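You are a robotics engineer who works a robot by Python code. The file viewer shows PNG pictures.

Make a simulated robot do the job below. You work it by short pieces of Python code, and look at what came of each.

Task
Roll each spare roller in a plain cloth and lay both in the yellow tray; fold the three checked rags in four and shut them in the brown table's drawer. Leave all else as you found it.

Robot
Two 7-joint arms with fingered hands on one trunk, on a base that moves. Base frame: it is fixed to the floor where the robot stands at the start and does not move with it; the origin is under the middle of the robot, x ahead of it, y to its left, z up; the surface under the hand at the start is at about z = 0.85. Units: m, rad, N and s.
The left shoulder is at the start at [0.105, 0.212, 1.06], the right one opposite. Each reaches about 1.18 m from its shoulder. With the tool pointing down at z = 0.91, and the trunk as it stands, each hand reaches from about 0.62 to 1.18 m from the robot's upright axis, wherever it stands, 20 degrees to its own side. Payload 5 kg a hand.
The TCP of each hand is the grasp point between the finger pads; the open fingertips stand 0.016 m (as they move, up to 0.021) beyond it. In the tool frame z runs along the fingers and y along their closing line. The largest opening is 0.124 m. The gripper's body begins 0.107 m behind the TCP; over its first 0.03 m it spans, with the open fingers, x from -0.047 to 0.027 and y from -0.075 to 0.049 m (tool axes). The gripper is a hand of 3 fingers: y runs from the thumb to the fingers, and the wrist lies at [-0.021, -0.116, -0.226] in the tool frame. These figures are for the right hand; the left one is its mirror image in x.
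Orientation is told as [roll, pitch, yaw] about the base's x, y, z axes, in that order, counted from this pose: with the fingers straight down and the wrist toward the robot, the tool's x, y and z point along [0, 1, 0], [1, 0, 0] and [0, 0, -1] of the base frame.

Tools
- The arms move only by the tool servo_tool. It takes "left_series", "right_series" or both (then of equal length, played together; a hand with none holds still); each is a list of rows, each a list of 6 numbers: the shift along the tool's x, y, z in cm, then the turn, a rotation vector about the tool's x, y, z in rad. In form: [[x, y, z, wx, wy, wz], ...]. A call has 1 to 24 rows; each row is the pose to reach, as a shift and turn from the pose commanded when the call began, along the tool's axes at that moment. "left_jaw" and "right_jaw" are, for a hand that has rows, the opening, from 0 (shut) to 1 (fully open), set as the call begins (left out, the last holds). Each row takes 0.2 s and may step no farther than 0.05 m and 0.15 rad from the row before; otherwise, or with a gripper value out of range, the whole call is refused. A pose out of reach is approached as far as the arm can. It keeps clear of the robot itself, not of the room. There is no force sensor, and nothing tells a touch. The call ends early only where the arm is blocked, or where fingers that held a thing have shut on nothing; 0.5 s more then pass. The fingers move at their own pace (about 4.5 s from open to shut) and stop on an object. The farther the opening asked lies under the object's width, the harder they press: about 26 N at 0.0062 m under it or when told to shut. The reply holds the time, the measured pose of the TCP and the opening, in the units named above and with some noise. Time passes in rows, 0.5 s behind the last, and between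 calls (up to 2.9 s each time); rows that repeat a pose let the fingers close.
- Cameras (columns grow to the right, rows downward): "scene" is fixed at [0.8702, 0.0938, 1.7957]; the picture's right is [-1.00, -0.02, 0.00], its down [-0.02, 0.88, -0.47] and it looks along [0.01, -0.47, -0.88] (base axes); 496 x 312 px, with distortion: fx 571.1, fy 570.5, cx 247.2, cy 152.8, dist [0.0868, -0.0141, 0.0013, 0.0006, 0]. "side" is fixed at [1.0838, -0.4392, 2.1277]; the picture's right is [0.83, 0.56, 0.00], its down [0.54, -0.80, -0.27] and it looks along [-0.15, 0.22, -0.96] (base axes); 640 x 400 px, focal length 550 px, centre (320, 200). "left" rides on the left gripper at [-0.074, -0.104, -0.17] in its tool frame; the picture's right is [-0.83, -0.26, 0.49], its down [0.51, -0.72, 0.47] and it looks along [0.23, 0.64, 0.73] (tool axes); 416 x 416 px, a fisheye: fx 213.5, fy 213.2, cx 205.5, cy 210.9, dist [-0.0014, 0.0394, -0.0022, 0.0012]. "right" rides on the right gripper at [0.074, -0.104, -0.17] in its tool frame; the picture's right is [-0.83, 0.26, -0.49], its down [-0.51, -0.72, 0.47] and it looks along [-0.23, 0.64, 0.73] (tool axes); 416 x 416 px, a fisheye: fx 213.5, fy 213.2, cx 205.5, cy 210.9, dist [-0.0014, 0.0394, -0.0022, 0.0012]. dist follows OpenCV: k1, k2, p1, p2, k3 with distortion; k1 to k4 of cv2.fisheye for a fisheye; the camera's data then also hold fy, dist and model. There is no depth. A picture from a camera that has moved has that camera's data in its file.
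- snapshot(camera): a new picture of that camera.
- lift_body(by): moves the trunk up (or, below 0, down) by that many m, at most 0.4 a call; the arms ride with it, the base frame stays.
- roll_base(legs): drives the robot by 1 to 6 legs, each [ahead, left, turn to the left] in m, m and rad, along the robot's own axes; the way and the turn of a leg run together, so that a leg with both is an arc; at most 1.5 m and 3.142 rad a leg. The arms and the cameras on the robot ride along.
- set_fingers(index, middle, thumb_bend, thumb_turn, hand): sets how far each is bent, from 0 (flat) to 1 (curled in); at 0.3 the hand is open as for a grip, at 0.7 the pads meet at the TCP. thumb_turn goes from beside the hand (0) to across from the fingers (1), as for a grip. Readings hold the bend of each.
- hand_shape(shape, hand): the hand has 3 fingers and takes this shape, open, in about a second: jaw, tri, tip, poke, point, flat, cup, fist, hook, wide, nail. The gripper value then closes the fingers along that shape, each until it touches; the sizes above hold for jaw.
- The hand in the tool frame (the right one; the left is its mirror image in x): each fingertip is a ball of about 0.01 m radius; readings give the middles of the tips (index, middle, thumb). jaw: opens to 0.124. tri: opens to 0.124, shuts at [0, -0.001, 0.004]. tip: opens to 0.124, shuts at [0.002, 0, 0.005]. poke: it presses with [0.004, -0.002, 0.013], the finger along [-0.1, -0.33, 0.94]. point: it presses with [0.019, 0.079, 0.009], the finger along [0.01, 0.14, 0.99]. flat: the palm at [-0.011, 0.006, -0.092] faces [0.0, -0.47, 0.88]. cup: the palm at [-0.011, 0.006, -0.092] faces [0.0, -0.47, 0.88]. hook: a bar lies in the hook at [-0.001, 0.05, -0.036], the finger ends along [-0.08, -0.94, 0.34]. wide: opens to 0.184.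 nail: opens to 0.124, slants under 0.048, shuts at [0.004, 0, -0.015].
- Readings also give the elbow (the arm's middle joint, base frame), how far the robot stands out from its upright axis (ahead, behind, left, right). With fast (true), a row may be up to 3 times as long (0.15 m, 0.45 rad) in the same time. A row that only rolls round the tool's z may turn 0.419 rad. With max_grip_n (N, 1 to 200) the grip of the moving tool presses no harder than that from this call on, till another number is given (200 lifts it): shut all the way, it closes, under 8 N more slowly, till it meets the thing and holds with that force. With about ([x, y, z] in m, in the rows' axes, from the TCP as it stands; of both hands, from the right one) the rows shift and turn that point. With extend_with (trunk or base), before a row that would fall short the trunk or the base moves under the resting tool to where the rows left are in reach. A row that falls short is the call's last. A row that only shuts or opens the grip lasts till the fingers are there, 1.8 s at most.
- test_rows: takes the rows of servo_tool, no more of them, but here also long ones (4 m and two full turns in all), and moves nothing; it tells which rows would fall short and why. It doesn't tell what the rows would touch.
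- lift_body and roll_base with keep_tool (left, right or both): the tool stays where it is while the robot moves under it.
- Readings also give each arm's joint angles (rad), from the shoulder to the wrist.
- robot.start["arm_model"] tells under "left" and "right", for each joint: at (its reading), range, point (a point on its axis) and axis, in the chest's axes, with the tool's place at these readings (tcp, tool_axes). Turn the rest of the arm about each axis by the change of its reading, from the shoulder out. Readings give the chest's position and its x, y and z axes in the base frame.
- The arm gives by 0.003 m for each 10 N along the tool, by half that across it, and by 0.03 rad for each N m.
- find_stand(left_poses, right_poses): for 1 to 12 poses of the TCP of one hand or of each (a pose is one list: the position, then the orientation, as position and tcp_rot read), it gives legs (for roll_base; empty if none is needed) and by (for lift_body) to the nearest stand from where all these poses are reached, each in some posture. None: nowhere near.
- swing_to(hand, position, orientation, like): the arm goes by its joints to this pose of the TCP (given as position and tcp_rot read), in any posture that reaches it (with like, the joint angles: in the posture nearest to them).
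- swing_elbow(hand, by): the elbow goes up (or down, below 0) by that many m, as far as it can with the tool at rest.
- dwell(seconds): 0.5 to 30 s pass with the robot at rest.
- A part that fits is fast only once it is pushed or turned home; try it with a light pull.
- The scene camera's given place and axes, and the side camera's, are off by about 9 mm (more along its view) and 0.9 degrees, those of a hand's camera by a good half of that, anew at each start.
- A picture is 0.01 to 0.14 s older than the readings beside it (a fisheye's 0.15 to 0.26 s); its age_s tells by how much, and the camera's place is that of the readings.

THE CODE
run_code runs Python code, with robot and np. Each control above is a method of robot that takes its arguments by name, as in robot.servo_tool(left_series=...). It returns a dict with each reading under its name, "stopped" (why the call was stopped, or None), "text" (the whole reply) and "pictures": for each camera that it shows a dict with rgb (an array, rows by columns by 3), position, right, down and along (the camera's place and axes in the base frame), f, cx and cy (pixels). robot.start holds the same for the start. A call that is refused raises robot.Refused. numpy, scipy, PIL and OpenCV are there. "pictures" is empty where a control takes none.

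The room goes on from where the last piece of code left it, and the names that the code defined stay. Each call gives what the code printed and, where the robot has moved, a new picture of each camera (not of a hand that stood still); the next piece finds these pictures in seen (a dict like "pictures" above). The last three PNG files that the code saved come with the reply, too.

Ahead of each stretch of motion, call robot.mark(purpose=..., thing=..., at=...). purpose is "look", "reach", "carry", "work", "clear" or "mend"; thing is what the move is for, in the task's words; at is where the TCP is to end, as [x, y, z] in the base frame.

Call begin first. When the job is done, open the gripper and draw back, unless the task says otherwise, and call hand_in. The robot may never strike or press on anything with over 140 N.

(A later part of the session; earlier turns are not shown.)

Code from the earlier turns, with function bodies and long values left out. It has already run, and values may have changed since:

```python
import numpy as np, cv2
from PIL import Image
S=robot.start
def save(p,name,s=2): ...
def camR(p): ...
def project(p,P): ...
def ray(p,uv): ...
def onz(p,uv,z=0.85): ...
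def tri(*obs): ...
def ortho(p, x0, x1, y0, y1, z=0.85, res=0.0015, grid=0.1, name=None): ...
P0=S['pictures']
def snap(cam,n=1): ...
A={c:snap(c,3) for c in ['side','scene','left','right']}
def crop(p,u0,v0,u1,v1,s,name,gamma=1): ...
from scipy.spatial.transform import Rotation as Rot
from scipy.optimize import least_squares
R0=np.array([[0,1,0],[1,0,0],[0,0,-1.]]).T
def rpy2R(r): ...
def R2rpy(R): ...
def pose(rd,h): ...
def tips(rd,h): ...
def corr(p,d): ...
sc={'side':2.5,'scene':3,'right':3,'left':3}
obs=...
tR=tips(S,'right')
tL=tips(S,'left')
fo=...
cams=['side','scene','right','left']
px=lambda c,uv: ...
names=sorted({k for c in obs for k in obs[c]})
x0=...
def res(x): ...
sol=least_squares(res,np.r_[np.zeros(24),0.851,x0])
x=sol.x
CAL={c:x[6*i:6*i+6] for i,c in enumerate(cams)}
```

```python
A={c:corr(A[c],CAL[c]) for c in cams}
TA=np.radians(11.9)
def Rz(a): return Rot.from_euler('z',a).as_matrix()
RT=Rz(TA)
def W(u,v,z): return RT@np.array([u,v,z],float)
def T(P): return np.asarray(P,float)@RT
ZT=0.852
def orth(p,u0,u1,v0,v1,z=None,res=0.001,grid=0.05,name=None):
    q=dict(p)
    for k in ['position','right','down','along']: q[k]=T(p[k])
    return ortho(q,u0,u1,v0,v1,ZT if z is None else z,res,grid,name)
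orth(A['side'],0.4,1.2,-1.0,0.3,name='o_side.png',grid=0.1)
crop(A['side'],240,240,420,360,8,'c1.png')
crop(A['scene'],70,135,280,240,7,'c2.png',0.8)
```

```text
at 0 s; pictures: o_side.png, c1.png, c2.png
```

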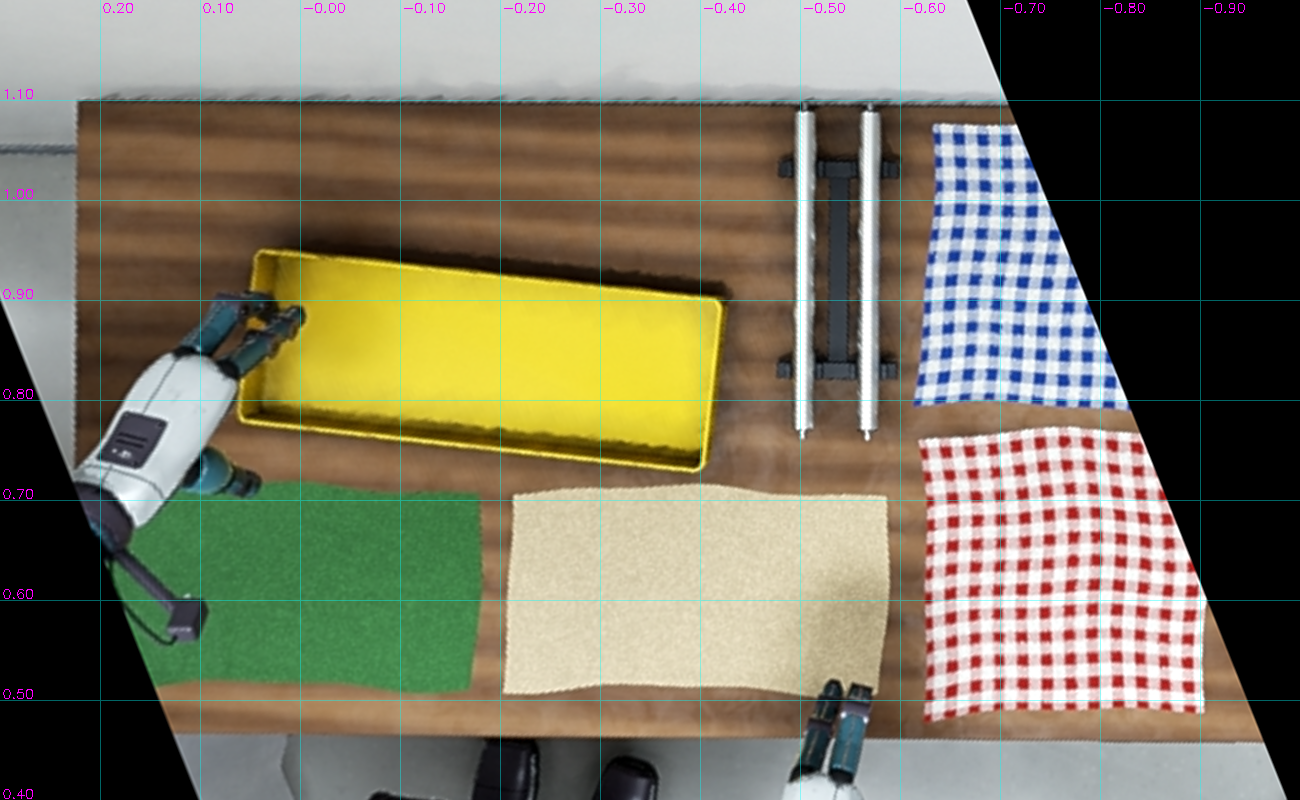

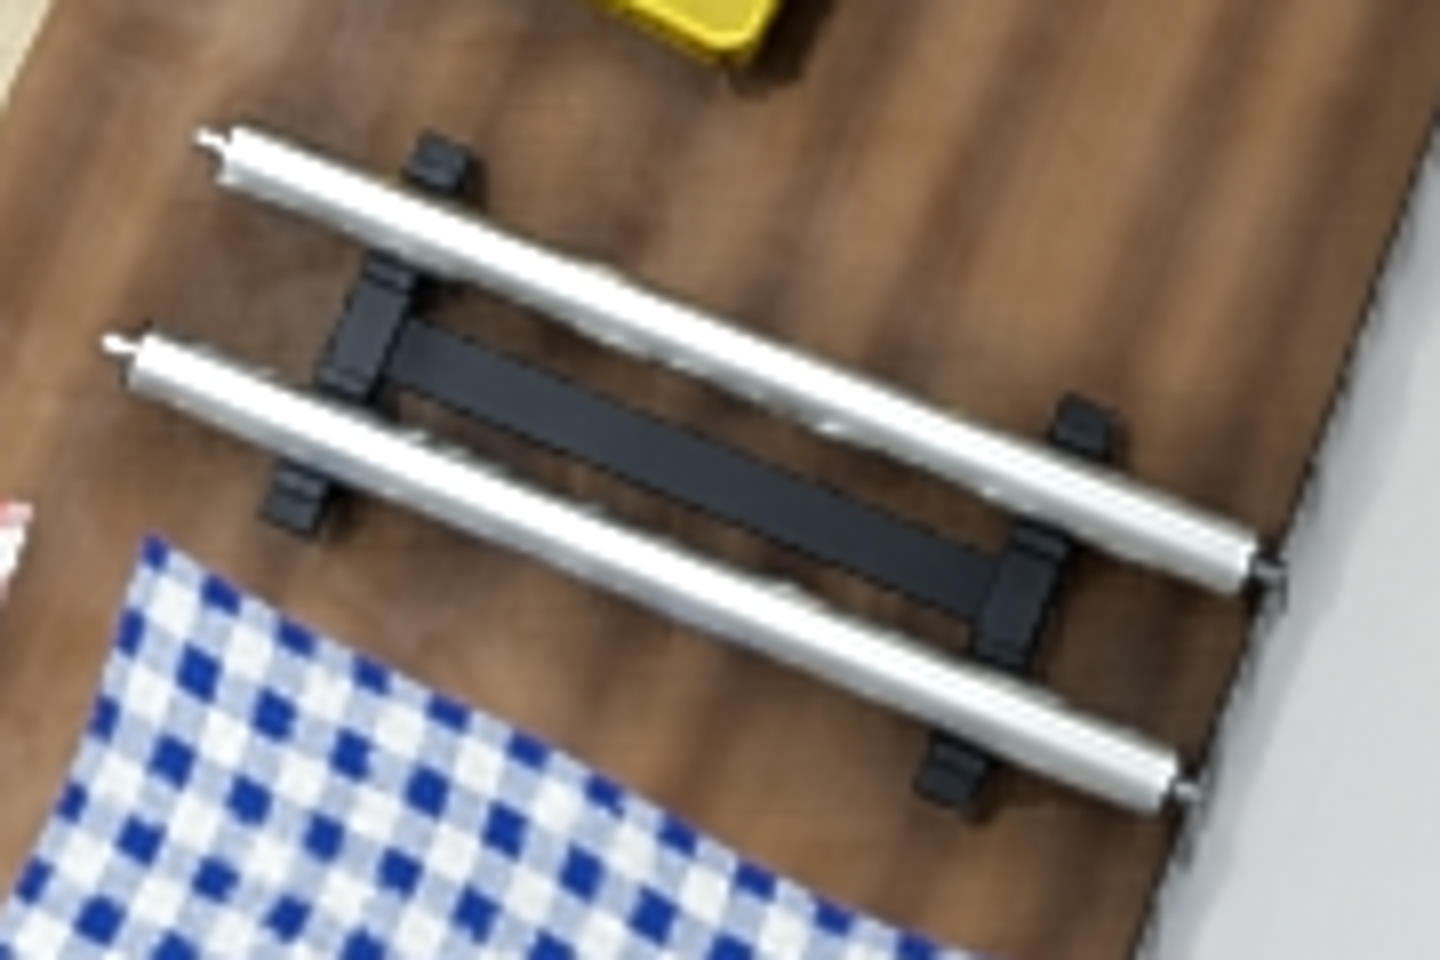

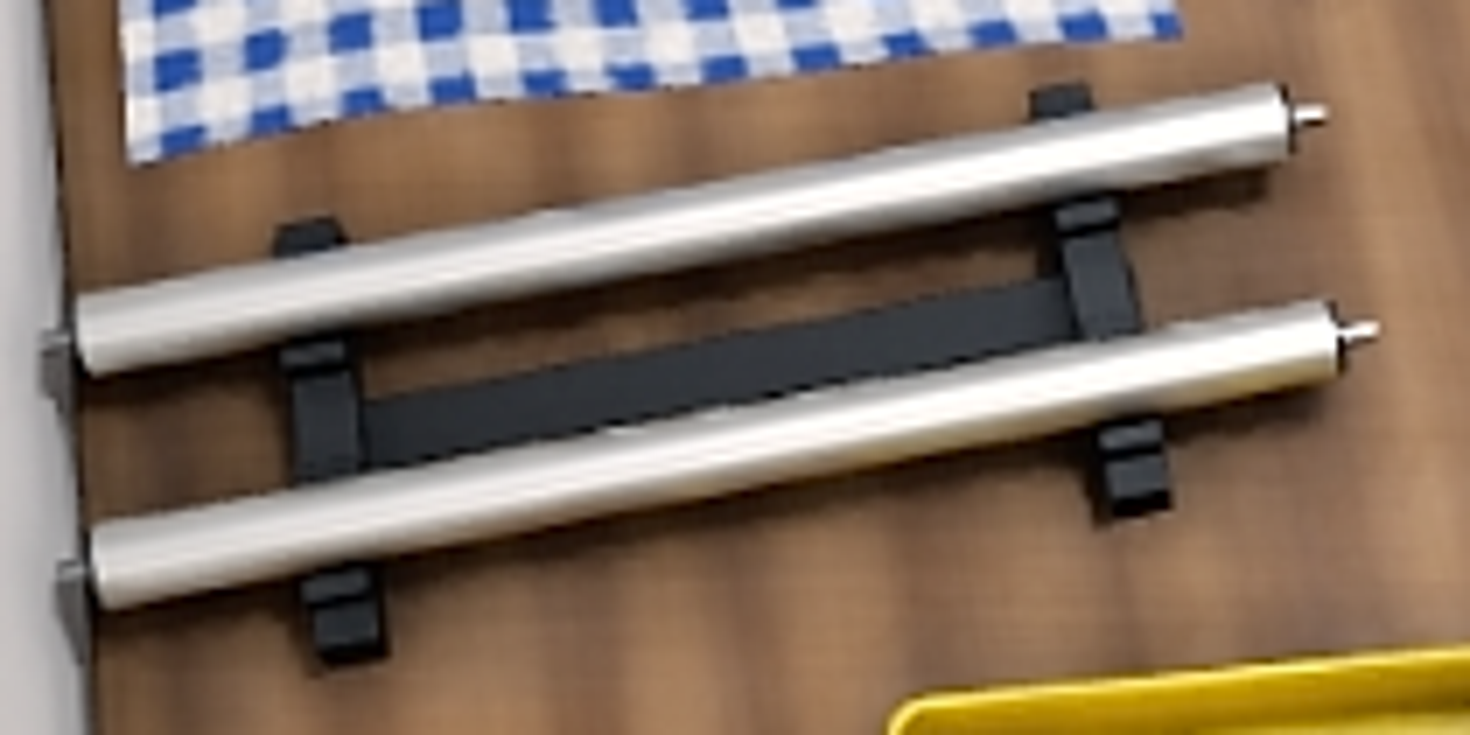

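```python
cs=lambda U,V:(240+U/8-0.5,240+V/8-0.5)
cc=lambda U,V:(70+U/7-0.5,135+V/7-0.5)
for n,a,b in [('r1 near pin',(197,135),(1380,327)),('r1 near end',(226,153),(1336,335)),('r1 far end',(1250,567),(92,568)),('r2 near pin',(104,342),(1327,111)),('r2 near end',(138,360),(1286,120)),('r2 far end',(1172,787),(78,335)),('rack corner',(432,131),(1170,495))]:
    X,e=tri((A['side'],cs(*a)),(A['scene'],cc(*b))); print(n,T(X),e)
for n,a,b in [('tray FR',(833,617),(594,706)),('tray NR',(677,535),(888,680))]:
    X,e=tri((A['side'],px('side',a)),(A['scene'],px('scene',b))); print(n,T(X),e)
for n,a,b in [('tray FL',(1042,215),(79,138))]:
    X,e=tri((A['side'],px('side',a)),(A['right'],px('right',b))); print(n,T(X),e)
print('tray NL',T(tri((A['side'],px('side',(895,150))),(A['left'],px('left',(634,1035))))[0]))
# diameter
print(np.linalg.norm(onz(A['scene'],cc(700,413),0.875)-onz(A['scene'],cc(714,496),0.875))*0.9)
for uv in [(752,1016),(866,1014),(756,972),(864,981)]:
    print(uv,[T(onz(A['right'],px('right',uv),z)) for z in (0.80,0.77,0.74)])
print(T(onz(A['right'],px('right',(1050,975)),ZT)), T(onz(A['right'],px('right',(655,1100)),0)), T(onz(A['right'],px('right',(638,1240)),0)))
# kinematics
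AM=S['arm_model']
def chest(rd): return np.array(rd['chest position'],float),np.array(rd['chest axes'],float).T
def fk_chest(h,q):
    m=AM[h]; R=np.eye(3); t=np.zeros(3); pts=[]; axs=[]
    for i in range(7):
        a=np.array(m['axis'][i]); a=a/np.linalg.norm(a); p=np.array(m['point'][i])
        pts.append(R@p+t); axs.append(R@a)
        Ri=Rot.from_rotvec(a*(q[i]-m['at'][i])).as_matrix(); t=t+R@(p-Ri@p); R=R@Ri
    return R@np.array(m['tcp'])+t, R@np.array(m['tool_axes']).T, np.array(pts), np.array(axs)
def fk(h,q,ch):
    p,R,pts,axs=fk_chest(h,q); c,C=ch; return c+C@p,C@R,c+pts@C.T,axs@C.T
for h in ['left','right']:
    p,R,pts,ax=fk(h,S[h+'_joint angles'],chest(S)); print(h,p,R2rpy(R)); print(pts)
```

```text
r1 near pin [ 0.7647 -0.5053  0.8788] [0.001, 0.001]
r1 near end [ 0.775  -0.5067  0.8763] [0.0002, 0.0002]
r1 far end [ 1.0872 -0.5075  0.8764] [0.0003, 0.0003]
r2 near pin [ 0.7643 -0.5693  0.8783] [0.0004, 0.0004]
r2 near end [ 0.775  -0.5702  0.8758] [0.0003, 0.0003]
r2 far end [ 1.087  -0.5718  0.8766] [0.0, 0.0]
rack corner [ 0.8249 -0.4772  0.8637] [0.0012, 0.0012]
tray FR [ 0.9014 -0.4273  0.8889] [0.0022, 0.0022]
tray NR [ 0.7381 -0.4091  0.8893] [0.0028, 0.0028]
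tray FL [0.9491 0.0218 0.8927] [0.002, 0.002]
tray NL [0.7868 0.0417 0.8856]
0.020830523879364193
(752, 1016) [array([ 0.4266, -0.7782,  0.8   ]), array([ 0.428, -0.804,  0.77 ]), array([ 0.4294, -0.8297,  0.74  ])]
(866, 1014) [array([ 0.429 , -0.9082,  0.8   ]), array([ 0.4306, -0.944 ,  0.77  ]), array([ 0.4321, -0.9799,  0.74  ])]
(756, 972) [array([ 0.4607, -0.7809,  0.8   ]), array([ 0.4648, -0.8068,  0.77  ]), array([ 0.4689, -0.8328,  0.74  ])]
(864, 981) [array([ 0.4583, -0.9063,  0.8   ]), array([ 0.4622, -0.9421,  0.77  ]), array([ 0.4661, -0.9778,  0.74  ])]
[ 0.4565 -1.1695  0.852 ] [ 0.2727 -1.2188  0.    ] [-0.0234 -1.2072  0.    ]
left [0.828  0.0892 1.0742] [-0.0016 -0.0071 -0.0026]
[[0.105  0.1279 1.06  ]
 [0.105  0.2117 1.06  ]
 [0.2235 0.2924 1.0655]
 [0.5176 0.454  1.0949]
 [0.601  0.3554 1.1627]
 [0.7107 0.1113 1.2988]
 [0.7441 0.1111 1.2551]]
right [ 0.5939 -0.4289  1.0131] [ 0.0035 -0.0005  0.0059]
[[ 0.105  -0.128   1.06  ]
 [ 0.105  -0.2117  1.06  ]
 [ 0.1049 -0.3552  1.0633]
 [ 0.1371 -0.6897  1.0857]
 [ 0.2595 -0.633   1.1412]
 [ 0.4781 -0.4516  1.2385]
 [ 0.5112 -0.4513  1.1946]]
at 0 s; pictures: none, as the robot has not moved
```

```python
from scipy.spatial.transform import Slerp
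G={'a':TA,'t':np.zeros(3)}      # table frame -> told base frame
def W(u,v,z): return Rz(G['a'])@np.array([u,v,z],float)+G['t']
def T(P): return (np.asarray(P,float)-G['t'])@Rz(G['a'])
def ori(yaw=0,pitch=0,roll=0):
    # degrees, in the table frame; pitch>0 swings the fingers forward (hand's own heading)
    return Rz(np.radians(yaw))@Rot.from_euler('y',-pitch,degrees=True).as_matrix()@Rot.from_euler('x',roll,degrees=True).as_matrix()@R0
def camT(p,c):
    q=corr(p,CAL[c]); q['cam']=c
    if c in('side','scene'): Rm,t=RT,np.zeros(3)
    else: Rm,t=Rz(G['a']),G['t']
    q['position']=(q['position']-t)@Rm
    for k in ['right','down','along']: q[k]=q[k]@Rm
    return q
def look(c,n=2): return camT(snap(c,n),c)
def orth(q,u0,u1,v0,v1,z=None,res=0.001,grid=0.05,name=None): return ortho(q,u0,u1,v0,v1,ZT if z is None else z,res,grid,name)
AT={c:camT(dict(P0[c],rgb=A[c]['rgb']),c) for c in cams}
RD=dict(S); CMD={h:pose(S,h) for h in('left','right')}; HIST=[]
def cur(h): p,R=pose(RD,h); return T(p),Rz(G['a']).T@R
def cmdT(h): p,R=CMD[h]; return T(p),Rz(G['a']).T@R
def sync(*hs):
    for h in hs or ('left','right'): CMD[h]=pose(RD,h)
def upd(r):
    RD.update({k:v for k,v in r.items() if k!='pictures'}); HIST.append(dict(RD))
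    if r.get('stopped'): print('STOPPED',r['stopped'])
    return r
def tipsT(h): return T(tips(RD,h))
def show(*hs):
    for h in hs or ('left','right'):
        p,R=cur(h); pc,Rc=cmdT(h)
        print(h,'T',p,'rpy',np.degrees(R2rpy(R)).round(1),'err mm',((p-pc)*1000).round(1),'rot',Rot.from_matrix(R@Rc.T).as_rotvec().round(3),'w',RD[h+'_gripper_width'],'bend',RD[h+'_bend'],'\n   q',RD[h+'_joint angles'],'elbow',T(RD[h+'_elbow']).round(3),'tips',RD[h+'_fingertips'])
def dense(start,wps,vmax,wmax,smooth):
    P=[start[0]]+[np.array(w[0],float) for w in wps]; Rs=[start[1]]
    for w in wps: Rs.append(Rs[-1] if len(w)<2 or w[1] is None else w[1])
    return np.array(P),Rs
def plan(wp,n=None,v=0.04,w=0.12,rnd=0.5,ease=True):
    # wp: {hand:[(p,R),...]} equal counts; gives {hand:[(p,R) per row]} in the table frame
    D={h:dense(cmdT(h),wp[h],v,w,rnd) for h in wp}; m=len(next(iter(wp.values())))
    seg=np.array([max(max(np.linalg.norm(P[i+1]-P[i])/v,Rot.from_matrix(Rs[i+1]@Rs[i].T).magnitude()/w,1e-3) for P,Rs in D.values()) for i in range(m)])
    kn=np.r_[0,np.cumsum(seg)]; L=kn[-1]
    if n is None: n=int(np.ceil(L+(1.5 if ease else 0)-1e-6)); n=max(n,1)
    t=np.arange(1,n+1)/n
    if ease and n>2:
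        vel=np.minimum(np.minimum(np.arange(n)+0.8,np.arange(n)[::-1]+0.6),2.0); t=np.cumsum(vel)/vel.sum()
    s=t*L; out={}
    for h,(P,Rs) in D.items():
        sl=Slerp(kn,Rot.from_matrix(np.array(Rs))); rows=[]
        for si in s:
            hw=min(rnd*2,si,L-si); ss=np.clip(np.linspace(si-hw,si+hw,9),0,L)
            p=np.stack([np.interp(ss,kn,P[:,k]) for k in range(3)],1).mean(0)
            rows.append((p,sl(ss).mean().as_matrix()))
        out[h]=rows
    return out
def torows(h,rows):
    p0,Rc=CMD[h]; out=[]
    for p,R in rows:
        pb=W(*p); Rb=Rz(G['a'])@R
        out.append([float(a) for a in np.r_[Rc.T@(pb-p0)*100,Rot.from_matrix(Rc.T@Rb).as_rotvec()]])
    return out
def play(rows,jaw=None,**kw):
    n=len(next(iter(rows.values()))); k=int(np.ceil(n/24)); cuts=np.linspace(0,n,k+1).round().astype(int)
    for a,b in zip(cuts[:-1],cuts[1:]):
        args={h+'_series':torows(h,rows[h][a:b]) for h in rows}
        if jaw is not None and a==0:
            for h in rows:
                j=jaw.get(h) if isinstance(jaw,dict) else jaw
                if j is not None: args[h+'_jaw']=float(np.clip(j/0.124,0,1))
        r=upd(robot.servo_tool(**args,**kw))
        if r.get('stopped'): sync(*rows); return r
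        for h in rows:
            p,R=rows[h][b-1]; CMD[h]=(W(*p),Rz(G['a'])@R)
    return r
def go(left=None,right=None,jaw=None,n=None,v=0.04,w=0.12,rnd=0.5,ease=True,hold=0,**kw):
    wp={h:x for h,x in(('left',left),('right',right)) if x is not None}
    rows=plan(wp,n,v,w,rnd,ease)
    for h in rows: rows[h]+= [rows[h][-1]]*hold
    return play(rows,jaw,**kw)
def test(left=None,right=None,**kw):
    wp={h:x for h,x in(('left',left),('right',right)) if x is not None}
    rows=plan(wp,**kw); n=len(next(iter(rows.values())))
    if n>24: rows=plan(wp,**dict(kw,n=24))
    r=robot.test_rows(**{h+'_series':torows(h,rows[h]) for h in rows}); print(n,'rows:',r['text']); return r
def mark(purpose,thing,p): robot.mark(purpose=purpose,thing=thing,at=[round(float(a),4) for a in W(*p)])
def posel(p,R): return [float(a) for a in np.r_[W(*p),R2rpy(Rz(G['a'])@R)]]
print(cmdT('right')[0],cmdT('left')[0])
r=test(right=[([0.931,-0.507,0.95],ori(90)),([0.931,-0.507,0.882],None)])
print(r.keys())
print(onz(AT['side'],(180,22),0),onz(AT['side'],(140,0),0),onz(AT['side'],(238,33),0))
# stands for the work on the green cloth
for vc in (0.015,):
    Lp=[posel([0.69,vc+0.1,0.87],ori(-10)),posel([0.59,vc+0.1,0.88],ori(-10)),posel([0.60,vc+0.1,0.875],ori(-10,22)),posel([0.40,vc+0.1,0.875],ori(-10,22))]
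    Rp=[posel([0.69,vc-0.1,0.87],ori(10)),posel([0.59,vc-0.1,0.88],ori(10)),posel([0.60,vc-0.1,0.875],ori(10,22)),posel([0.40,vc-0.1,0.875],ori(10,22))]
    print(robot.find_stand(left_poses=Lp,right_poses=Rp))
```

```text
[ 0.4929 -0.5419  1.013 ] [ 0.8287 -0.083   1.0744]
18 rows: right hand would fall short: row 5, 6, 7, 8, 9, 10, 11, 12, 13, 14, 15, 16, 17, 18 (row 5: joint 7 at its end (1 is at the shoulder); short by 0.019 m and 0.07 rad; no clear posture reaches the last pose from here; it does with the base 0.2 m ahead and 0.0 to the left; with extend_with the robot looks for a place from which the rows are in reach)
right fingertips at the last pose, as now bent (base frame): [[0.992, -0.236, 0.878], [1.016, -0.23, 0.877], [1.03, -0.374, 0.88]]
dict_keys(['stopped', 'text', 'right hand would fall short', 'right fingertips at the last pose, as now bent (base frame)', 'pictures'])
[-0.1364  0.4204  0.    ] [-0.3516  0.4556  0.    ] [0.1244 0.4648 0.    ]
{'stopped': None, 'text': 'legs: []\nby: 0.3', 'legs': [], 'by': 0.3, 'pictures': {}}
at 0 s; pictures: scene, side
```

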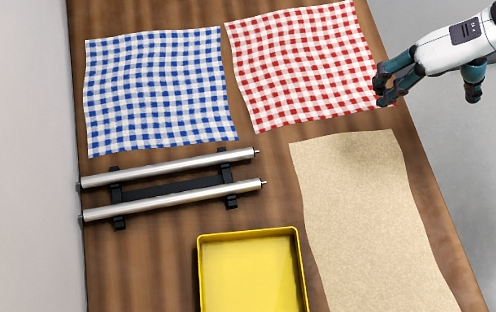

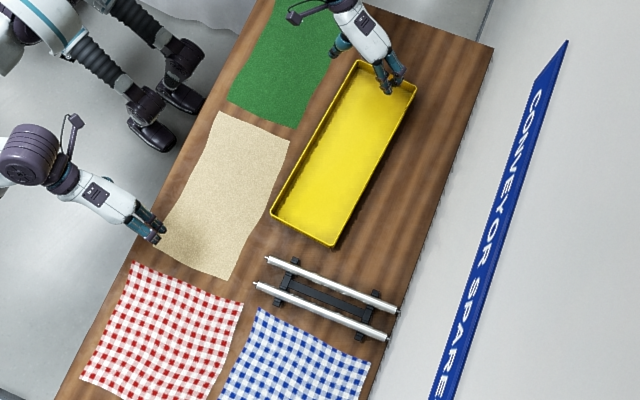

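```python
r=test(right=[([0.931,-0.507,0.95],ori(-90)),([0.931,-0.507,0.882],None)])
def chestT():
    c,C=chest(RD); return T(c),Rz(G['a']).T@C
def ik(h,p,R,ch,q0,wq=0.02,elb=None):
    lo,hi=np.array(AM[h]['range']).T; q0=np.clip(np.array(q0,float),lo+0.02,hi-0.02)
    def f(q):
        pp,RR,pts,_=fk(h,q,ch)
        r=np.r_[(pp-p)*30,Rot.from_matrix(RR@R.T).as_rotvec()*10,(q-q0)*wq]
        if elb is not None: r=np.r_[r,(pts[3][2]-elb)*2]
        return r
    s=least_squares(f,q0,bounds=(lo,hi)); pp,RR,pts,_=fk(h,s.x,ch)
    return s.x,np.linalg.norm(pp-p),pts
qR=np.array(RD['right_joint angles']); qF=qR+np.array([0,0,0,0,np.pi,-2*qR[5],np.pi])
for nm,q0 in(('as is',qR),('flipped',qF)):
    q=q0
    for p,R in [([0.7,-0.5,0.98],ori(-45)),([0.931,-0.507,0.882],ori(-90)),([0.75,-0.45,0.95],ori(-45)),([0.6,-0.39,0.87],ori(0))]:
        q,e,pts=ik('right',np.array(p),R,chestT(),q); print(nm,p,q.round(2),round(e,4),pts[3].round(2))
for vb in(-0.19,-0.39):
  for ub in (0.05,-0.05):
    ch=(np.array([ub,vb,1.385]),np.eye(3))
    for h,sg,q0 in(('left',1,[0.5,0.8,-0.5,1.6,1.2,-1.2,0.6]),('right',-1,[0.5,0.8,-0.5,1.6,1.2,-1.2,0.6])):
        for vc in(-0.39,0.015):
            out=[]
            for p,R in [([0.53,vc+sg*0.1,0.87],ori(-10*sg)),([0.5,vc+sg*0.1,0.875],ori(-10*sg,22)),([0.63,vc+sg*0.1,0.875],ori(-10*sg,22))]:
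                q,e,pts=ik(h,np.array(p),R,ch,q0); out.append((q.round(1).tolist(),round(e,3)))
            print(vb,ub,h,vc,out)
```

```text
15 rows: right hand would fall short: row 11, 12, 13, 14, 15 (row 11: joint 2 at its end (1 is at the shoulder); short by 0.006 m and 0.017 rad; another posture of the arm reaches the last pose; with extend_with the robot looks for a place from which the rows are in reach)
right fingertips at the last pose, as now bent (base frame): [[1.039, -0.371, 0.878], [1.015, -0.377, 0.877], [1.0, -0.233, 0.88]]
as is [0.7, -0.5, 0.98] [ 0.02  2.32  0.63  1.89 -1.72  1.16 -1.63] 0.0 [ 0.21 -0.6   1.32]
as is [0.931, -0.507, 0.882] [-0.86  2.57  1.57  1.16 -2.16  1.74 -1.28] 0.0424 [ 0.42 -0.54  1.08]
as is [0.75, -0.45, 0.95] [-0.76  2.24  1.62  1.81 -2.08  1.64 -1.71] 0.0 [ 0.3  -0.64  1.11]
as is [0.6, -0.39, 0.87] [-0.86  1.89  1.59  2.25 -1.99  1.18 -2.26] 0.0 [ 0.15 -0.7   1.07]
flipped [0.7, -0.5, 0.98] [ 0.02  2.32  0.63  1.89  1.42 -1.16  1.51] 0.0 [ 0.21 -0.6   1.32]
flipped [0.931, -0.507, 0.882] [-0.86  2.57  1.57  1.16  0.98 -1.74  1.87] 0.0423 [ 0.42 -0.54  1.08]
flipped [0.75, -0.45, 0.95] [-0.76  2.24  1.62  1.81  1.06 -1.64  1.43] 0.0 [ 0.3  -0.64  1.11]
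flipped [0.6, -0.39, 0.87] [-0.86  1.89  1.59  2.25  1.15 -1.18  0.88] 0.0 [ 0.15 -0.7   1.07]
-0.19 0.05 left -0.39 [([0.4, 0.3, -1.1, 2.1, -0.0, -1.6, 1.0], np.float64(0.0)), ([0.1, 0.4, -1.1, 2.2, -0.6, -1.3, 1.0], np.float64(0.0)), ([0.3, 0.3, -1.0, 2.0, -0.4, -1.2, 0.9], np.float64(0.0))]
-0.19 0.05 left 0.015 [([-0.1, 1.1, -0.4, 2.2, 0.5, -1.0, 0.7], np.float64(0.0)), ([-0.6, 0.6, 0.1, 2.3, 0.3, -0.6, 0.2], np.float64(0.0)), ([-0.2, 0.7, -0.2, 2.1, 0.3, -0.7, 0.4], np.float64(0.0))]
-0.19 0.05 right -0.39 [([-0.1, 1.1, -0.4, 2.2, 0.5, -1.0, 0.7], np.float64(0.0)), ([-0.6, 0.6, 0.1, 2.3, 0.3, -0.7, 0.2], np.float64(0.0)), ([-0.2, 0.7, -0.2, 2.1, 0.3, -0.7, 0.4], np.float64(0.0))]
-0.19 0.05 right 0.015 [([0.4, 0.3, -1.1, 2.1, -0.0, -1.6, 1.0], np.float64(0.0)), ([0.1, 0.3, -1.1, 2.2, -0.6, -1.3, 1.0], np.float64(0.0)), ([0.3, 0.3, -1.0, 2.0, -0.4, -1.2, 0.9], np.float64(0.0))]
-0.19 -0.05 left -0.39 [([0.5, 0.3, -1.0, 1.9, 0.1, -1.5, 0.9], np.float64(0.0)), ([0.3, 0.3, -1.0, 2.0, -0.4, -1.2, 0.9], np.float64(0.0)), ([0.4, 0.3, -0.9, 1.8, -0.3, -1.1, 0.9], np.float64(0.0))]
-0.19 -0.05 left 0.015 [([0.2, 1.0, -0.5, 2.0, 0.6, -1.0, 0.6], np.float64(0.0)), ([-0.3, 0.7, -0.1, 2.1, 0.3, -0.7, 0.4], np.float64(0.0)), ([0.1, 0.8, -0.3, 1.9, 0.4, -0.7, 0.4], np.float64(0.0))]
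-0.19 -0.05 right -0.39 [([0.2, 1.0, -0.5, 2.0, 0.6, -1.0, 0.6], np.float64(0.0)), ([-0.3, 0.7, -0.1, 2.1, 0.3, -0.7, 0.4], np.float64(0.0)), ([0.1, 0.7, -0.3, 1.9, 0.3, -0.7, 0.5], np.float64(0.0))]
-0.19 -0.05 right 0.015 [([0.5, 0.3, -1.0, 1.9, 0.1, -1.5, 0.9], np.float64(0.0)), ([0.3, 0.3, -1.0, 2.0, -0.4, -1.2, 1.0], np.float64(0.0)), ([0.4, 0.2, -0.9, 1.8, -0.3, -1.1, 0.9], np.float64(0.0))]
-0.39 0.05 left -0.39 [([0.2, 0.7, -0.8, 2.3, 0.2, -1.4, 0.8], np.float64(0.0)), ([-0.3, 0.6, -0.5, 2.3, -0.3, -1.0, 0.7], np.float64(0.0)), ([0.0, 0.5, -0.6, 2.1, -0.1, -1.0, 0.7], np.float64(0.0))]
-0.39 0.05 left 0.015 [([0.2, 1.6, -0.9, 2.0, 0.7, -0.4, 0.8], np.float64(0.0)), ([-0.7, 0.7, 0.4, 2.0, 1.1, -0.5, -0.4], np.float64(0.0)), ([-0.4, 1.0, 0.0, 1.8, 0.9, -0.3, 0.1], np.float64(0.0))]
-0.39 0.05 right -0.39 [([0.2, 0.7, -0.8, 2.3, 0.2, -1.4, 0.8], np.float64(0.0)), ([-0.3, 0.6, -0.5, 2.3, -0.3, -1.0, 0.7], np.float64(0.0)), ([0.0, 0.5, -0.6, 2.1, -0.1, -1.0, 0.7], np.float64(0.0))]
-0.39 0.05 right 0.015 [([0.6, -0.0, -1.3, 1.7, -0.0, -1.6, 1.1], np.float64(0.0)), ([0.4, 0.0, -1.4, 1.8, -0.6, -1.5, 1.2], np.float64(0.0)), ([0.5, -0.0, -1.3, 1.6, -0.4, -1.3, 1.2], np.float64(0.0))]
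-0.39 -0.05 left -0.39 [([0.4, 0.6, -0.8, 2.1, 0.3, -1.3, 0.8], np.float64(0.0)), ([-0.0, 0.6, -0.6, 2.2, -0.2, -1.0, 0.7], np.float64(0.0)), ([0.2, 0.5, -0.6, 1.9, -0.0, -0.9, 0.7], np.float64(0.0))]
-0.39 -0.05 left 0.015 [([0.1, 1.3, -0.5, 1.8, 1.0, -0.6, 0.3], np.float64(0.0)), ([-0.5, 1.0, 0.1, 1.9, 0.9, -0.4, 0.0], np.float64(0.0)), ([0.1, 1.1, -0.4, 1.6, 0.9, -0.3, 0.2], np.float64(0.0))]
-0.39 -0.05 right -0.39 [([0.4, 0.6, -0.8, 2.1, 0.3, -1.3, 0.8], np.float64(0.0)), ([-0.0, 0.6, -0.6, 2.2, -0.2, -1.0, 0.7], np.float64(0.0)), ([0.2, 0.5, -0.6, 1.9, -0.0, -0.9, 0.7], np.float64(0.0))]
-0.39 -0.05 right 0.015 [([0.7, -0.1, -1.2, 1.5, 0.1, -1.5, 1.1], np.float64(0.0)), ([0.5, -0.0, -1.3, 1.7, -0.5, -1.4, 1.2], np.float64(0.0)), ([0.6, -0.1, -1.2, 1.4, -0.3, -1.2, 1.1], np.float64(0.0))]
at 0 s; pictures: scene, side
```

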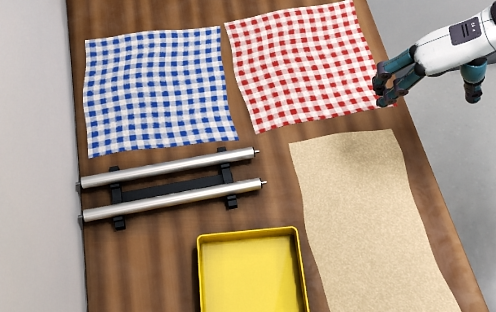

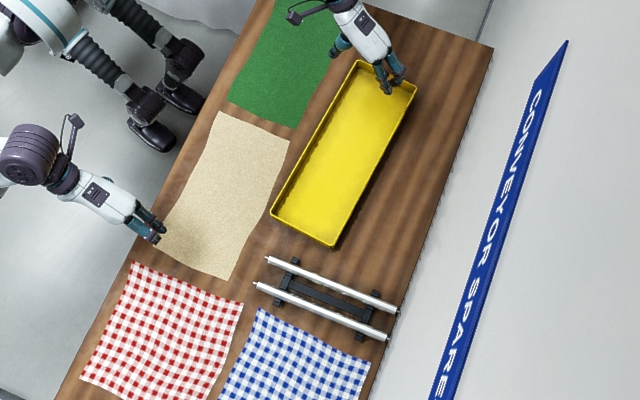

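```python
mark('reach','spare roller',[0.931,-0.507,0.882])
r=upd(robot.lift_body(by=0.25)); sync(); print(r['text'])
```

```text
clock: 3.7
left_position: [0.8299, 0.0897, 1.3216]
left_tcp_rot: [0.002, -0.005, -0.003]
left_gripper_width: 0.1237
left_shape: jaw
left_bend: [0.3, 0.3, 0.3, 0.97]
left_fingertips: [[-0.009, 0.0713, 0.0041], [0.0151, 0.072, 0.0047], [-0.0003, -0.0716, 0.0021]]
left_joint angles: [1.751, 0.403, -0.775, 1.546, 0.791, -1.847, 0.716]
left_elbow: [0.498, 0.3759, 1.2641]
right_position: [0.5952, -0.4293, 1.2605]
right_tcp_rot: [0.001, 0.004, 0.005]
right_gripper_width: 0.1237
right_shape: jaw
right_bend: [0.3, 0.3, 0.3, 0.97]
right_fingertips: [[0.0089, 0.0715, 0.0041], [-0.0163, 0.0724, 0.0049], [0.0003, -0.0719, 0.0024]]
right_joint angles: [0.326, 1.913, 0.213, 2.1, -1.562, 1.026, -2.471]
right_elbow: [0.0881, -0.6601, 1.479]
trunk travel left (down, up): [-0.498, 0.065]
robot x, y, heading: [0.001, 0.0014, 0.003]
stands out: [0.92, 0.26, 0.47, 0.75]
chest position: [0.0323, -0.0002, 1.3187]
chest axes: [[0.9412, 0.0002, -0.3378], [-0.0002, 1.0, 0.0003], [0.3378, -0.0002, 0.9412]]
at 4 s; pictures: scene, right, left, side
```

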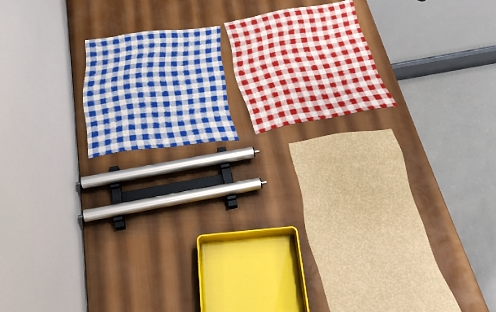

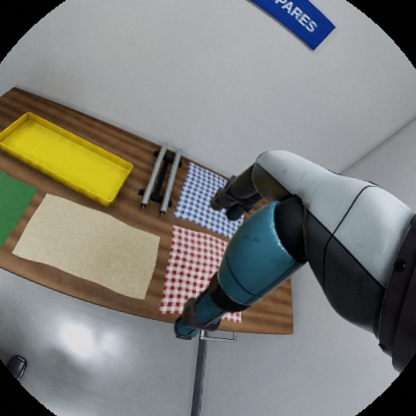

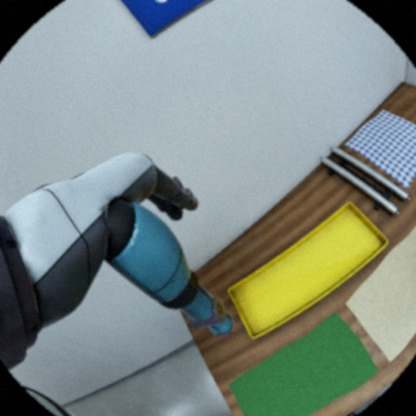

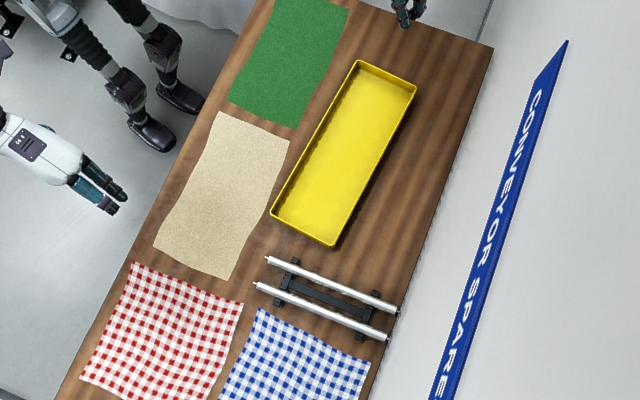

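```python
REF={c:look(c,4) for c in cams}
orth(REF['side'],0.4,1.2,-1.0,0.3,name='o_side.png',grid=0.1)
crop(REF['right'],150,280,320,400,8,'c1.png')
orth(REF['right'],0.3,1.2,-1.25,0.3,name='o_right.png',grid=0.1,res=0.0012)
c0,C0=chest(RD); CH0=(c0-np.array([0.001,0.0014,0]),C0)
def chat(ub,vb,hd=0): return (Rz(np.radians(hd))@CH0[0]+np.array([ub,vb,0]),Rz(np.radians(hd))@CH0[1])
QN=[1.0,0.6,-0.8,1.7,0.7,-1.4,0.8]
for ub,vb in((0.05,-0.22),(0.03,-0.28),(0.08,-0.39)):
    ch=chat(ub,vb); print('stand',ub,vb)
    for v in(-0.507,-0.571):
        for yw in(-90,90):
            q,e,pts=ik('right',np.array([0.931,v,0.882]),ori(yw),ch,QN); print('  pick',v,yw,q.round(2),round(e,3),pts[3].round(2))
    for h,sg in(('left',1),('right',-1)):
        for vc in(-0.39,0.015):
            for p,R in [([0.53,vc+sg*0.1,0.87],ori(-10*sg)),([0.5,vc+sg*0.1,0.875],ori(-10*sg,22))]:
                q,e,pts=ik(h,np.array(p),R,ch,QN); print('  ',h,vc,q.round(1),round(e,3),'elbow',pts[3].round(2),'wrist',pts[5].round(2))
```

```text
stand 0.05 -0.22
  pick -0.507 -90 [ 1.33  0.31 -0.8   1.03  0.19 -1.93  1.86] 0.0 [ 0.5  -0.56  1.08]
  pick -0.507 90 [ 1.41  0.38 -0.53  0.64  1.28 -1.61 -1.57] 0.0 [ 0.51 -0.59  1.12]
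  pick -0.571 -90 [ 1.32  0.39 -0.78  1.04  0.2  -1.89  1.81] 0.0 [ 0.49 -0.59  1.08]
  pick -0.571 90 [ 1.48  0.39 -0.5   0.46  1.25 -1.64 -1.71] 0.0 [ 0.52 -0.6   1.15]
   left -0.39 [ 0.9  0.4 -1.1  2.3  0.1 -1.7  1.1] 0.0 elbow [0.34 0.15 0.93] wrist [ 0.42 -0.25  1.1 ]
   left -0.39 [ 0.7  0.5 -1.2  2.4 -0.5 -1.5  1.1] 0.0 elbow [0.25 0.18 0.9 ] wrist [ 0.31 -0.24  1.04]
   left 0.015 [ 0.7  1.5 -0.9  2.4  0.5 -0.8  1.1] 0.0 elbow [0.14 0.46 1.26] wrist [0.42 0.16 1.1 ]
   left 0.015 [-0.3  0.7  0.3  2.4  0.5 -0.7  0.3] 0.0 elbow [-0.11  0.3   1.01] wrist [0.31 0.17 1.04]
   right -0.39 [ 0.6  1.3 -0.8  2.4  0.5 -1.1  1. ] 0.0 elbow [ 0.17 -0.89  1.17] wrist [ 0.42 -0.53  1.1 ]
   right -0.39 [ 0.5  1.4 -1.   2.5 -0.4 -0.9  1.6] 0.0 elbow [ 0.13 -0.9   1.22] wrist [ 0.31 -0.54  1.04]
   right 0.015 [ 0.9  0.3 -1.2  2.2  0.1 -1.8  1.1] 0.0 elbow [ 0.37 -0.53  0.92] wrist [ 0.42 -0.13  1.1 ]
   right 0.015 [ 0.7  0.3 -1.3  2.3 -0.5 -1.6  1.1] 0.0 elbow [ 0.29 -0.55  0.89] wrist [ 0.31 -0.14  1.04]
stand 0.03 -0.28
  pick -0.507 -90 [ 1.39  0.21 -0.85  0.9   0.19 -1.91  1.9 ] 0.0 [ 0.5  -0.57  1.1 ]
  pick -0.507 90 [ 1.46  0.29 -0.54  0.55  1.25 -1.57 -1.55] 0.0 [ 0.51 -0.61  1.13]
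  pick -0.571 -90 [ 1.38  0.29 -0.82  0.93  0.2  -1.88  1.85] 0.0 [ 0.49 -0.6   1.09]
  pick -0.571 90 [ 1.52  0.31 -0.5   0.39  1.22 -1.59 -1.69] 0.0 [ 0.52 -0.62  1.16]
   left -0.39 [ 0.8  0.5 -1.   2.3  0.2 -1.7  1. ] 0.0 elbow [0.3  0.15 0.95] wrist [ 0.42 -0.25  1.1 ]
   left -0.39 [ 0.6  0.6 -1.1  2.4 -0.4 -1.4  1.1] 0.0 elbow [0.2  0.17 0.92] wrist [ 0.31 -0.24  1.04]
   left 0.015 [ 0.8  1.6 -1.   2.3  0.6 -0.7  1. ] 0.0 elbow [0.11 0.41 1.29] wrist [0.42 0.16 1.1 ]
   left 0.015 [-0.3  0.7  0.4  2.3  0.7 -0.7  0.1] 0.0 elbow [-0.12  0.24  1.01] wrist [0.31 0.17 1.04]
   right -0.39 [ 0.6  1.1 -0.8  2.4  0.4 -1.2  1. ] 0.0 elbow [ 0.18 -0.9   1.08] wrist [ 0.42 -0.53  1.1 ]
   right -0.39 [ 0.3  1.2 -0.7  2.5 -0.3 -1.   1.3] 0.0 elbow [ 0.1  -0.93  1.11] wrist [ 0.31 -0.54  1.04]
   right 0.015 [ 1.   0.2 -1.2  2.   0.1 -1.8  1.1] 0.0 elbow [ 0.37 -0.53  0.93] wrist [ 0.42 -0.13  1.1 ]
   right 0.015 [ 0.8  0.2 -1.4  2.1 -0.5 -1.7  1.1] 0.0 elbow [ 0.3  -0.56  0.89] wrist [ 0.31 -0.14  1.04]
stand 0.08 -0.39
  pick -0.507 -90 [ 1.47  0.21 -1.17  1.04  0.53 -2.01  2.2 ] 0.0 [ 0.56 -0.67  1.12]
  pick -0.507 90 [ 1.3   0.31 -0.63  0.97  1.29 -1.52 -1.24] 0.0 [ 0.52 -0.73  1.07]
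  pick -0.571 -90 [ 1.42  0.3  -1.09  1.11  0.47 -2.01  2.12] 0.0 [ 0.55 -0.71  1.1 ]
  pick -0.571 90 [ 1.3   0.37 -0.59  0.95  1.32 -1.56 -1.32] 0.0 [ 0.52 -0.76  1.07]
   left -0.39 [ 0.7  0.8 -0.9  2.5  0.2 -1.5  1. ] 0.0 elbow [0.26 0.15 0.99] wrist [ 0.42 -0.25  1.1 ]
   left -0.39 [ 0.9  1.  -1.5  2.5 -0.5 -1.4  1.5] 0.021 elbow [0.29 0.2  1.07] wrist [ 0.32 -0.24  1.02]
   left 0.015 [-0.1  0.6  0.6  2.2  0.9 -1.3 -0.2] 0.0 elbow [-0.    0.12  0.96] wrist [0.42 0.16 1.1 ]
   left 0.015 [-0.2  0.4  0.8  2.2  1.2 -1.  -0.6] 0.0 elbow [-0.08  0.01  0.93] wrist [0.31 0.17 1.04]
   right -0.39 [ 0.7  0.8 -0.9  2.5  0.2 -1.5  1. ] 0.0 elbow [ 0.27 -0.93  0.99] wrist [ 0.42 -0.53  1.1 ]
   right -0.39 [ 0.7  1.  -1.3  2.5 -0.5 -1.3  1.4] 0.02 elbow [ 0.24 -0.98  1.03] wrist [ 0.32 -0.54  1.02]
   right 0.015 [ 1.  -0.1 -1.3  1.9  0.  -1.8  1.2] 0.0 elbow [ 0.42 -0.54  0.93] wrist [ 0.42 -0.13  1.1 ]
   right 0.015 [ 0.9 -0.  -1.5  2.  -0.5 -1.8  1.2] 0.0 elbow [ 0.37 -0.56  0.9 ] wrist [ 0.31 -0.14  1.04]
at 4 s; pictures: o_side.png, c1.png, o_right.png
```

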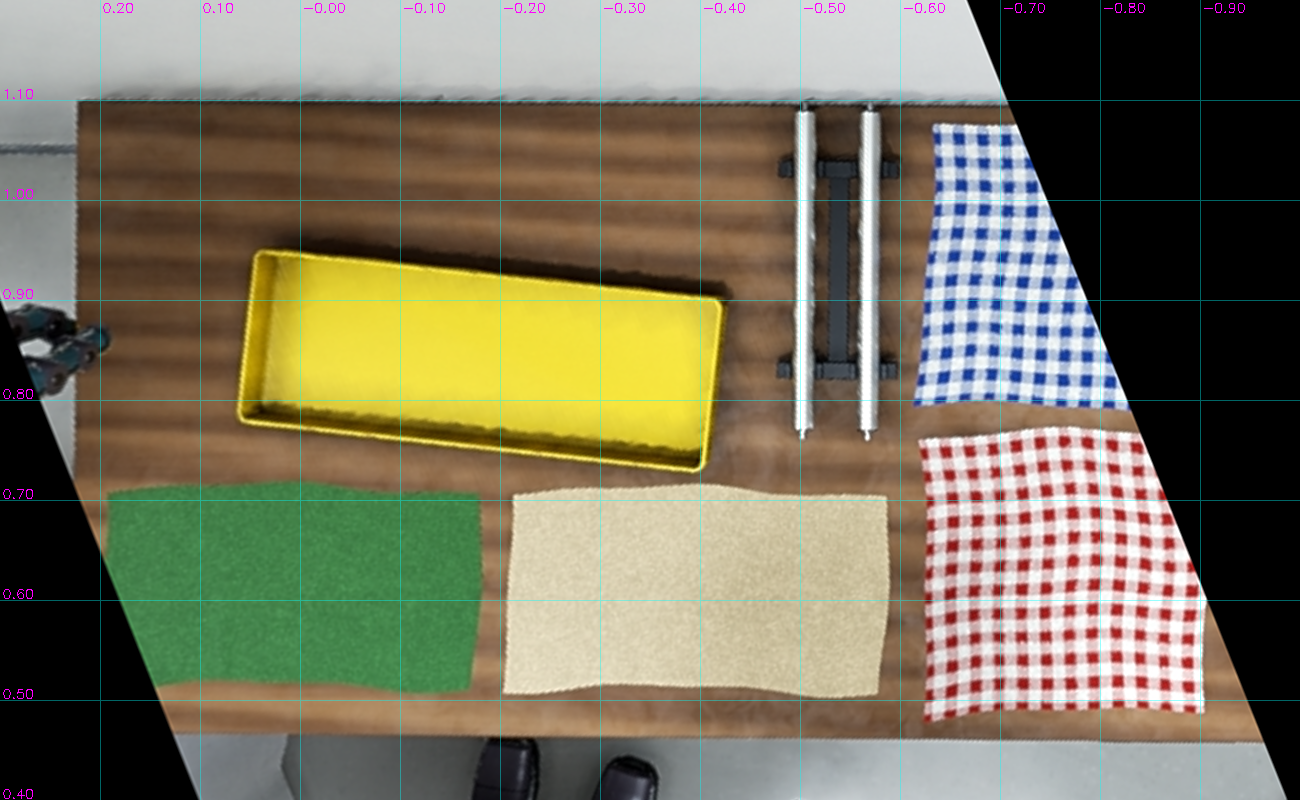

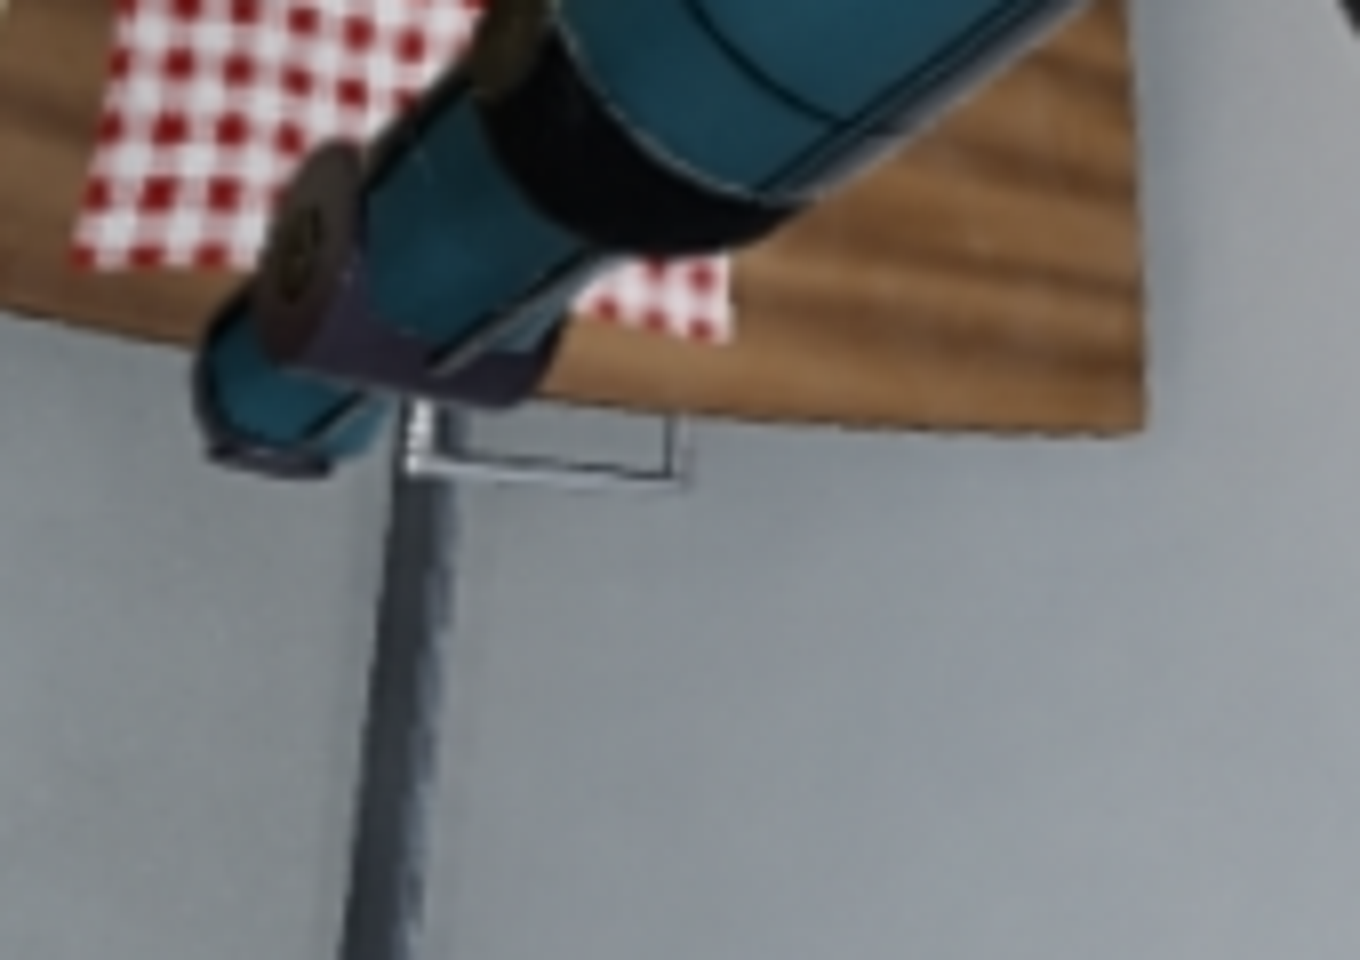

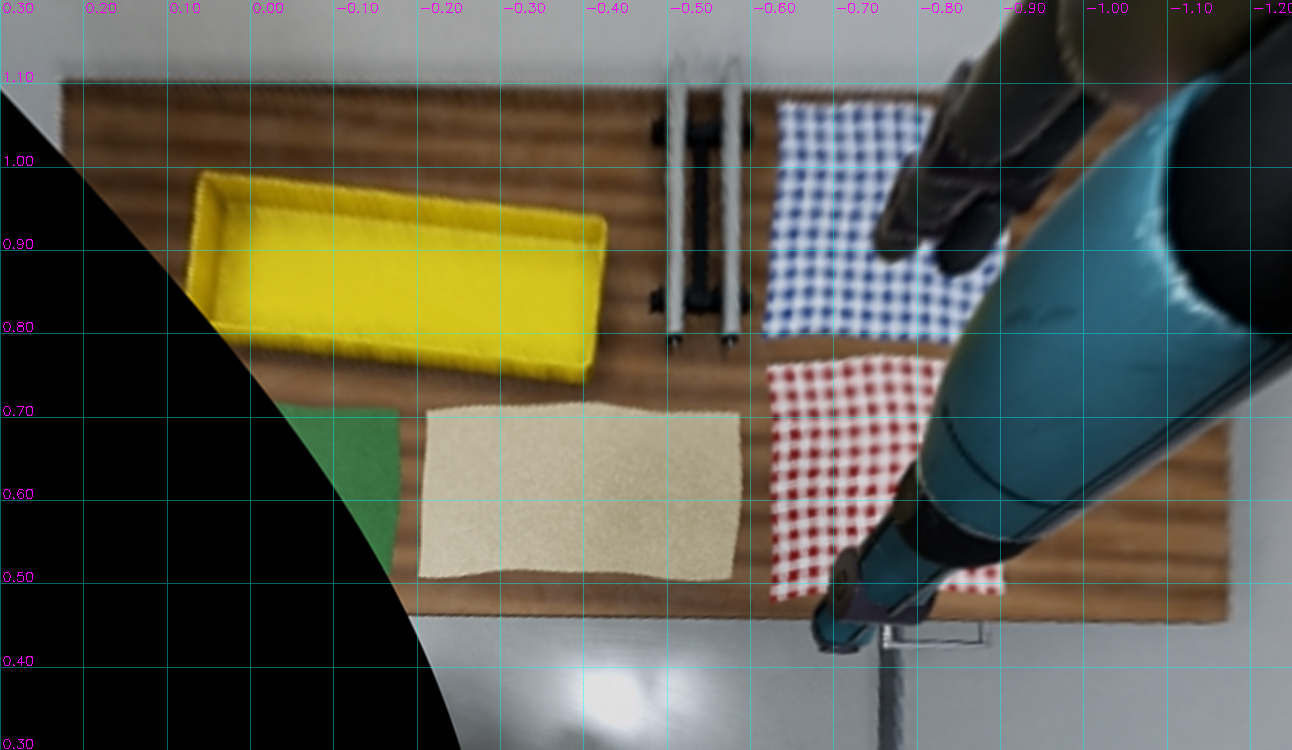

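```python
ch_=lambda U,V:(150+U/8-0.5,280+V/8-0.5)
for a,b in(((752,1016),(414,466)),((866,1014),(680,481))):
    print('handle',tri((AT['right'],px('right',a)),(REF['right'],ch_(*b))))
def baseT():
    x,y,hd=RD['robot x, y, heading']; p=T([x,y,G['t'][2]]); return p[0],p[1],hd-G['a']
def leg(a,b):
    d=Rz(a[2]).T[:2,:2]@np.array([b[0]-a[0],b[1]-a[1]]); th=b[2]-a[2]
    if abs(th)>1e-4:
        V=np.array([[np.sin(th),-(1-np.cos(th))],[1-np.cos(th),np.sin(th)]])/th; d=np.linalg.solve(V,d)
    return [float(d[0]),float(d[1]),float(th)]
def drive(*goals,**kw):
    a=baseT(); legs=[]
    for g in goals:
        b=(g[0],g[1],np.radians(g[2])); legs.append(leg(a,b)); a=b
    r=upd(robot.roll_base(legs=legs,**kw)); sync(); print('legs',np.round(legs,3).tolist(),'now',np.round(baseT(),3),RD['stands out']); return r
drive((0.0,-0.27,0)); show()
def swingsim(h,q1):
    q0=np.array(RD[h+'_joint angles'])
    for t in np.linspace(0,1,9):
        p,R,pts,_=fk(h,q0+(q1-q0)*t,chestT()); print('  ',round(t,2),p.round(3),'elbow',pts[3].round(2),'wrist',pts[5].round(2))
q1,e,pts=ik('right',np.array([0.88,-0.507,0.99]),ori(-90),chestT(),QN); print(q1,e); swingsim('right',q1)
q2,e,pts=ik('right',np.array([0.931,-0.571,0.882]),ori(-90),chestT(),q1); print(q2,e)
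```

```text
handle (array([ 0.4282, -0.8121,  0.7605]), [0.0003, 0.0003])
handle (array([ 0.4303, -0.9431,  0.7708]), [0.0002, 0.0002])
legs [[0.026, -0.27, 0.205]] now [ 0.002 -0.265 -0.002] [0.92, 0.26, 0.47, 0.75]
left T [ 0.8271 -0.177   1.324 ] rpy [ 0.  -0.4 -0.1] err mm [0. 0. 0.] rot [0. 0. 0.] w 0.1237 bend [0.3, 0.3, 0.3, 0.97] 
   q [1.752, 0.403, -0.773, 1.546, 0.791, -1.847, 0.717] elbow [0.496 0.11  1.264] tips [[-0.009, 0.0713, 0.0041], [0.0151, 0.072, 0.0047], [-0.0003, -0.0716, 0.0021]]
right T [ 0.5931 -0.6953  1.2625] rpy [0.1 0.  0.3] err mm [0. 0. 0.] rot [0. 0. 0.] w 0.1237 bend [0.3, 0.3, 0.3, 0.97] 
   q [0.326, 1.913, 0.215, 2.1, -1.56, 1.026, -2.47] elbow [ 0.087 -0.927  1.479] tips [[0.0089, 0.0715, 0.0041], [-0.0163, 0.0724, 0.0049], [0.0003, -0.0719, 0.0024]]
[ 1.6312  0.3991 -1.2417  1.109   0.686  -2.0071  2.0812] 3.6214896035417526e-06
   0.0 [ 0.593 -0.695  1.262] elbow [ 0.09 -0.93  1.48] wrist [ 0.48 -0.72  1.49]
   0.12 [ 0.665 -0.669  1.324] elbow [ 0.07 -0.95  1.39] wrist [ 0.49 -0.81  1.44]
   0.25 [ 0.74  -0.747  1.402] elbow [ 0.09 -0.96  1.3 ] wrist [ 0.52 -0.87  1.37]
   0.38 [ 0.802 -0.879  1.386] elbow [ 0.13 -0.94  1.22] wrist [ 0.57 -0.88  1.29]
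   0.5 [ 0.858 -0.95   1.261] elbow [ 0.2  -0.91  1.16] wrist [ 0.63 -0.84  1.22]
   0.62 [ 0.904 -0.905  1.107] elbow [ 0.28 -0.86  1.13] wrist [ 0.71 -0.76  1.18]
   0.75 [ 0.928 -0.776  1.   ] elbow [ 0.36 -0.79  1.12] wrist [ 0.78 -0.65  1.16]
   0.88 [ 0.919 -0.628  0.963] elbow [ 0.43 -0.72  1.15] wrist [ 0.83 -0.52  1.18]
   1.0 [ 0.88  -0.507  0.99 ] elbow [ 0.49 -0.63  1.2 ] wrist [ 0.86 -0.39  1.22]
[ 1.5859  0.3114 -1.2881  0.7311  0.6353 -1.709   1.9596] 1.9460309170568528e-06
at 7 s; pictures: scene, right, left, side
```

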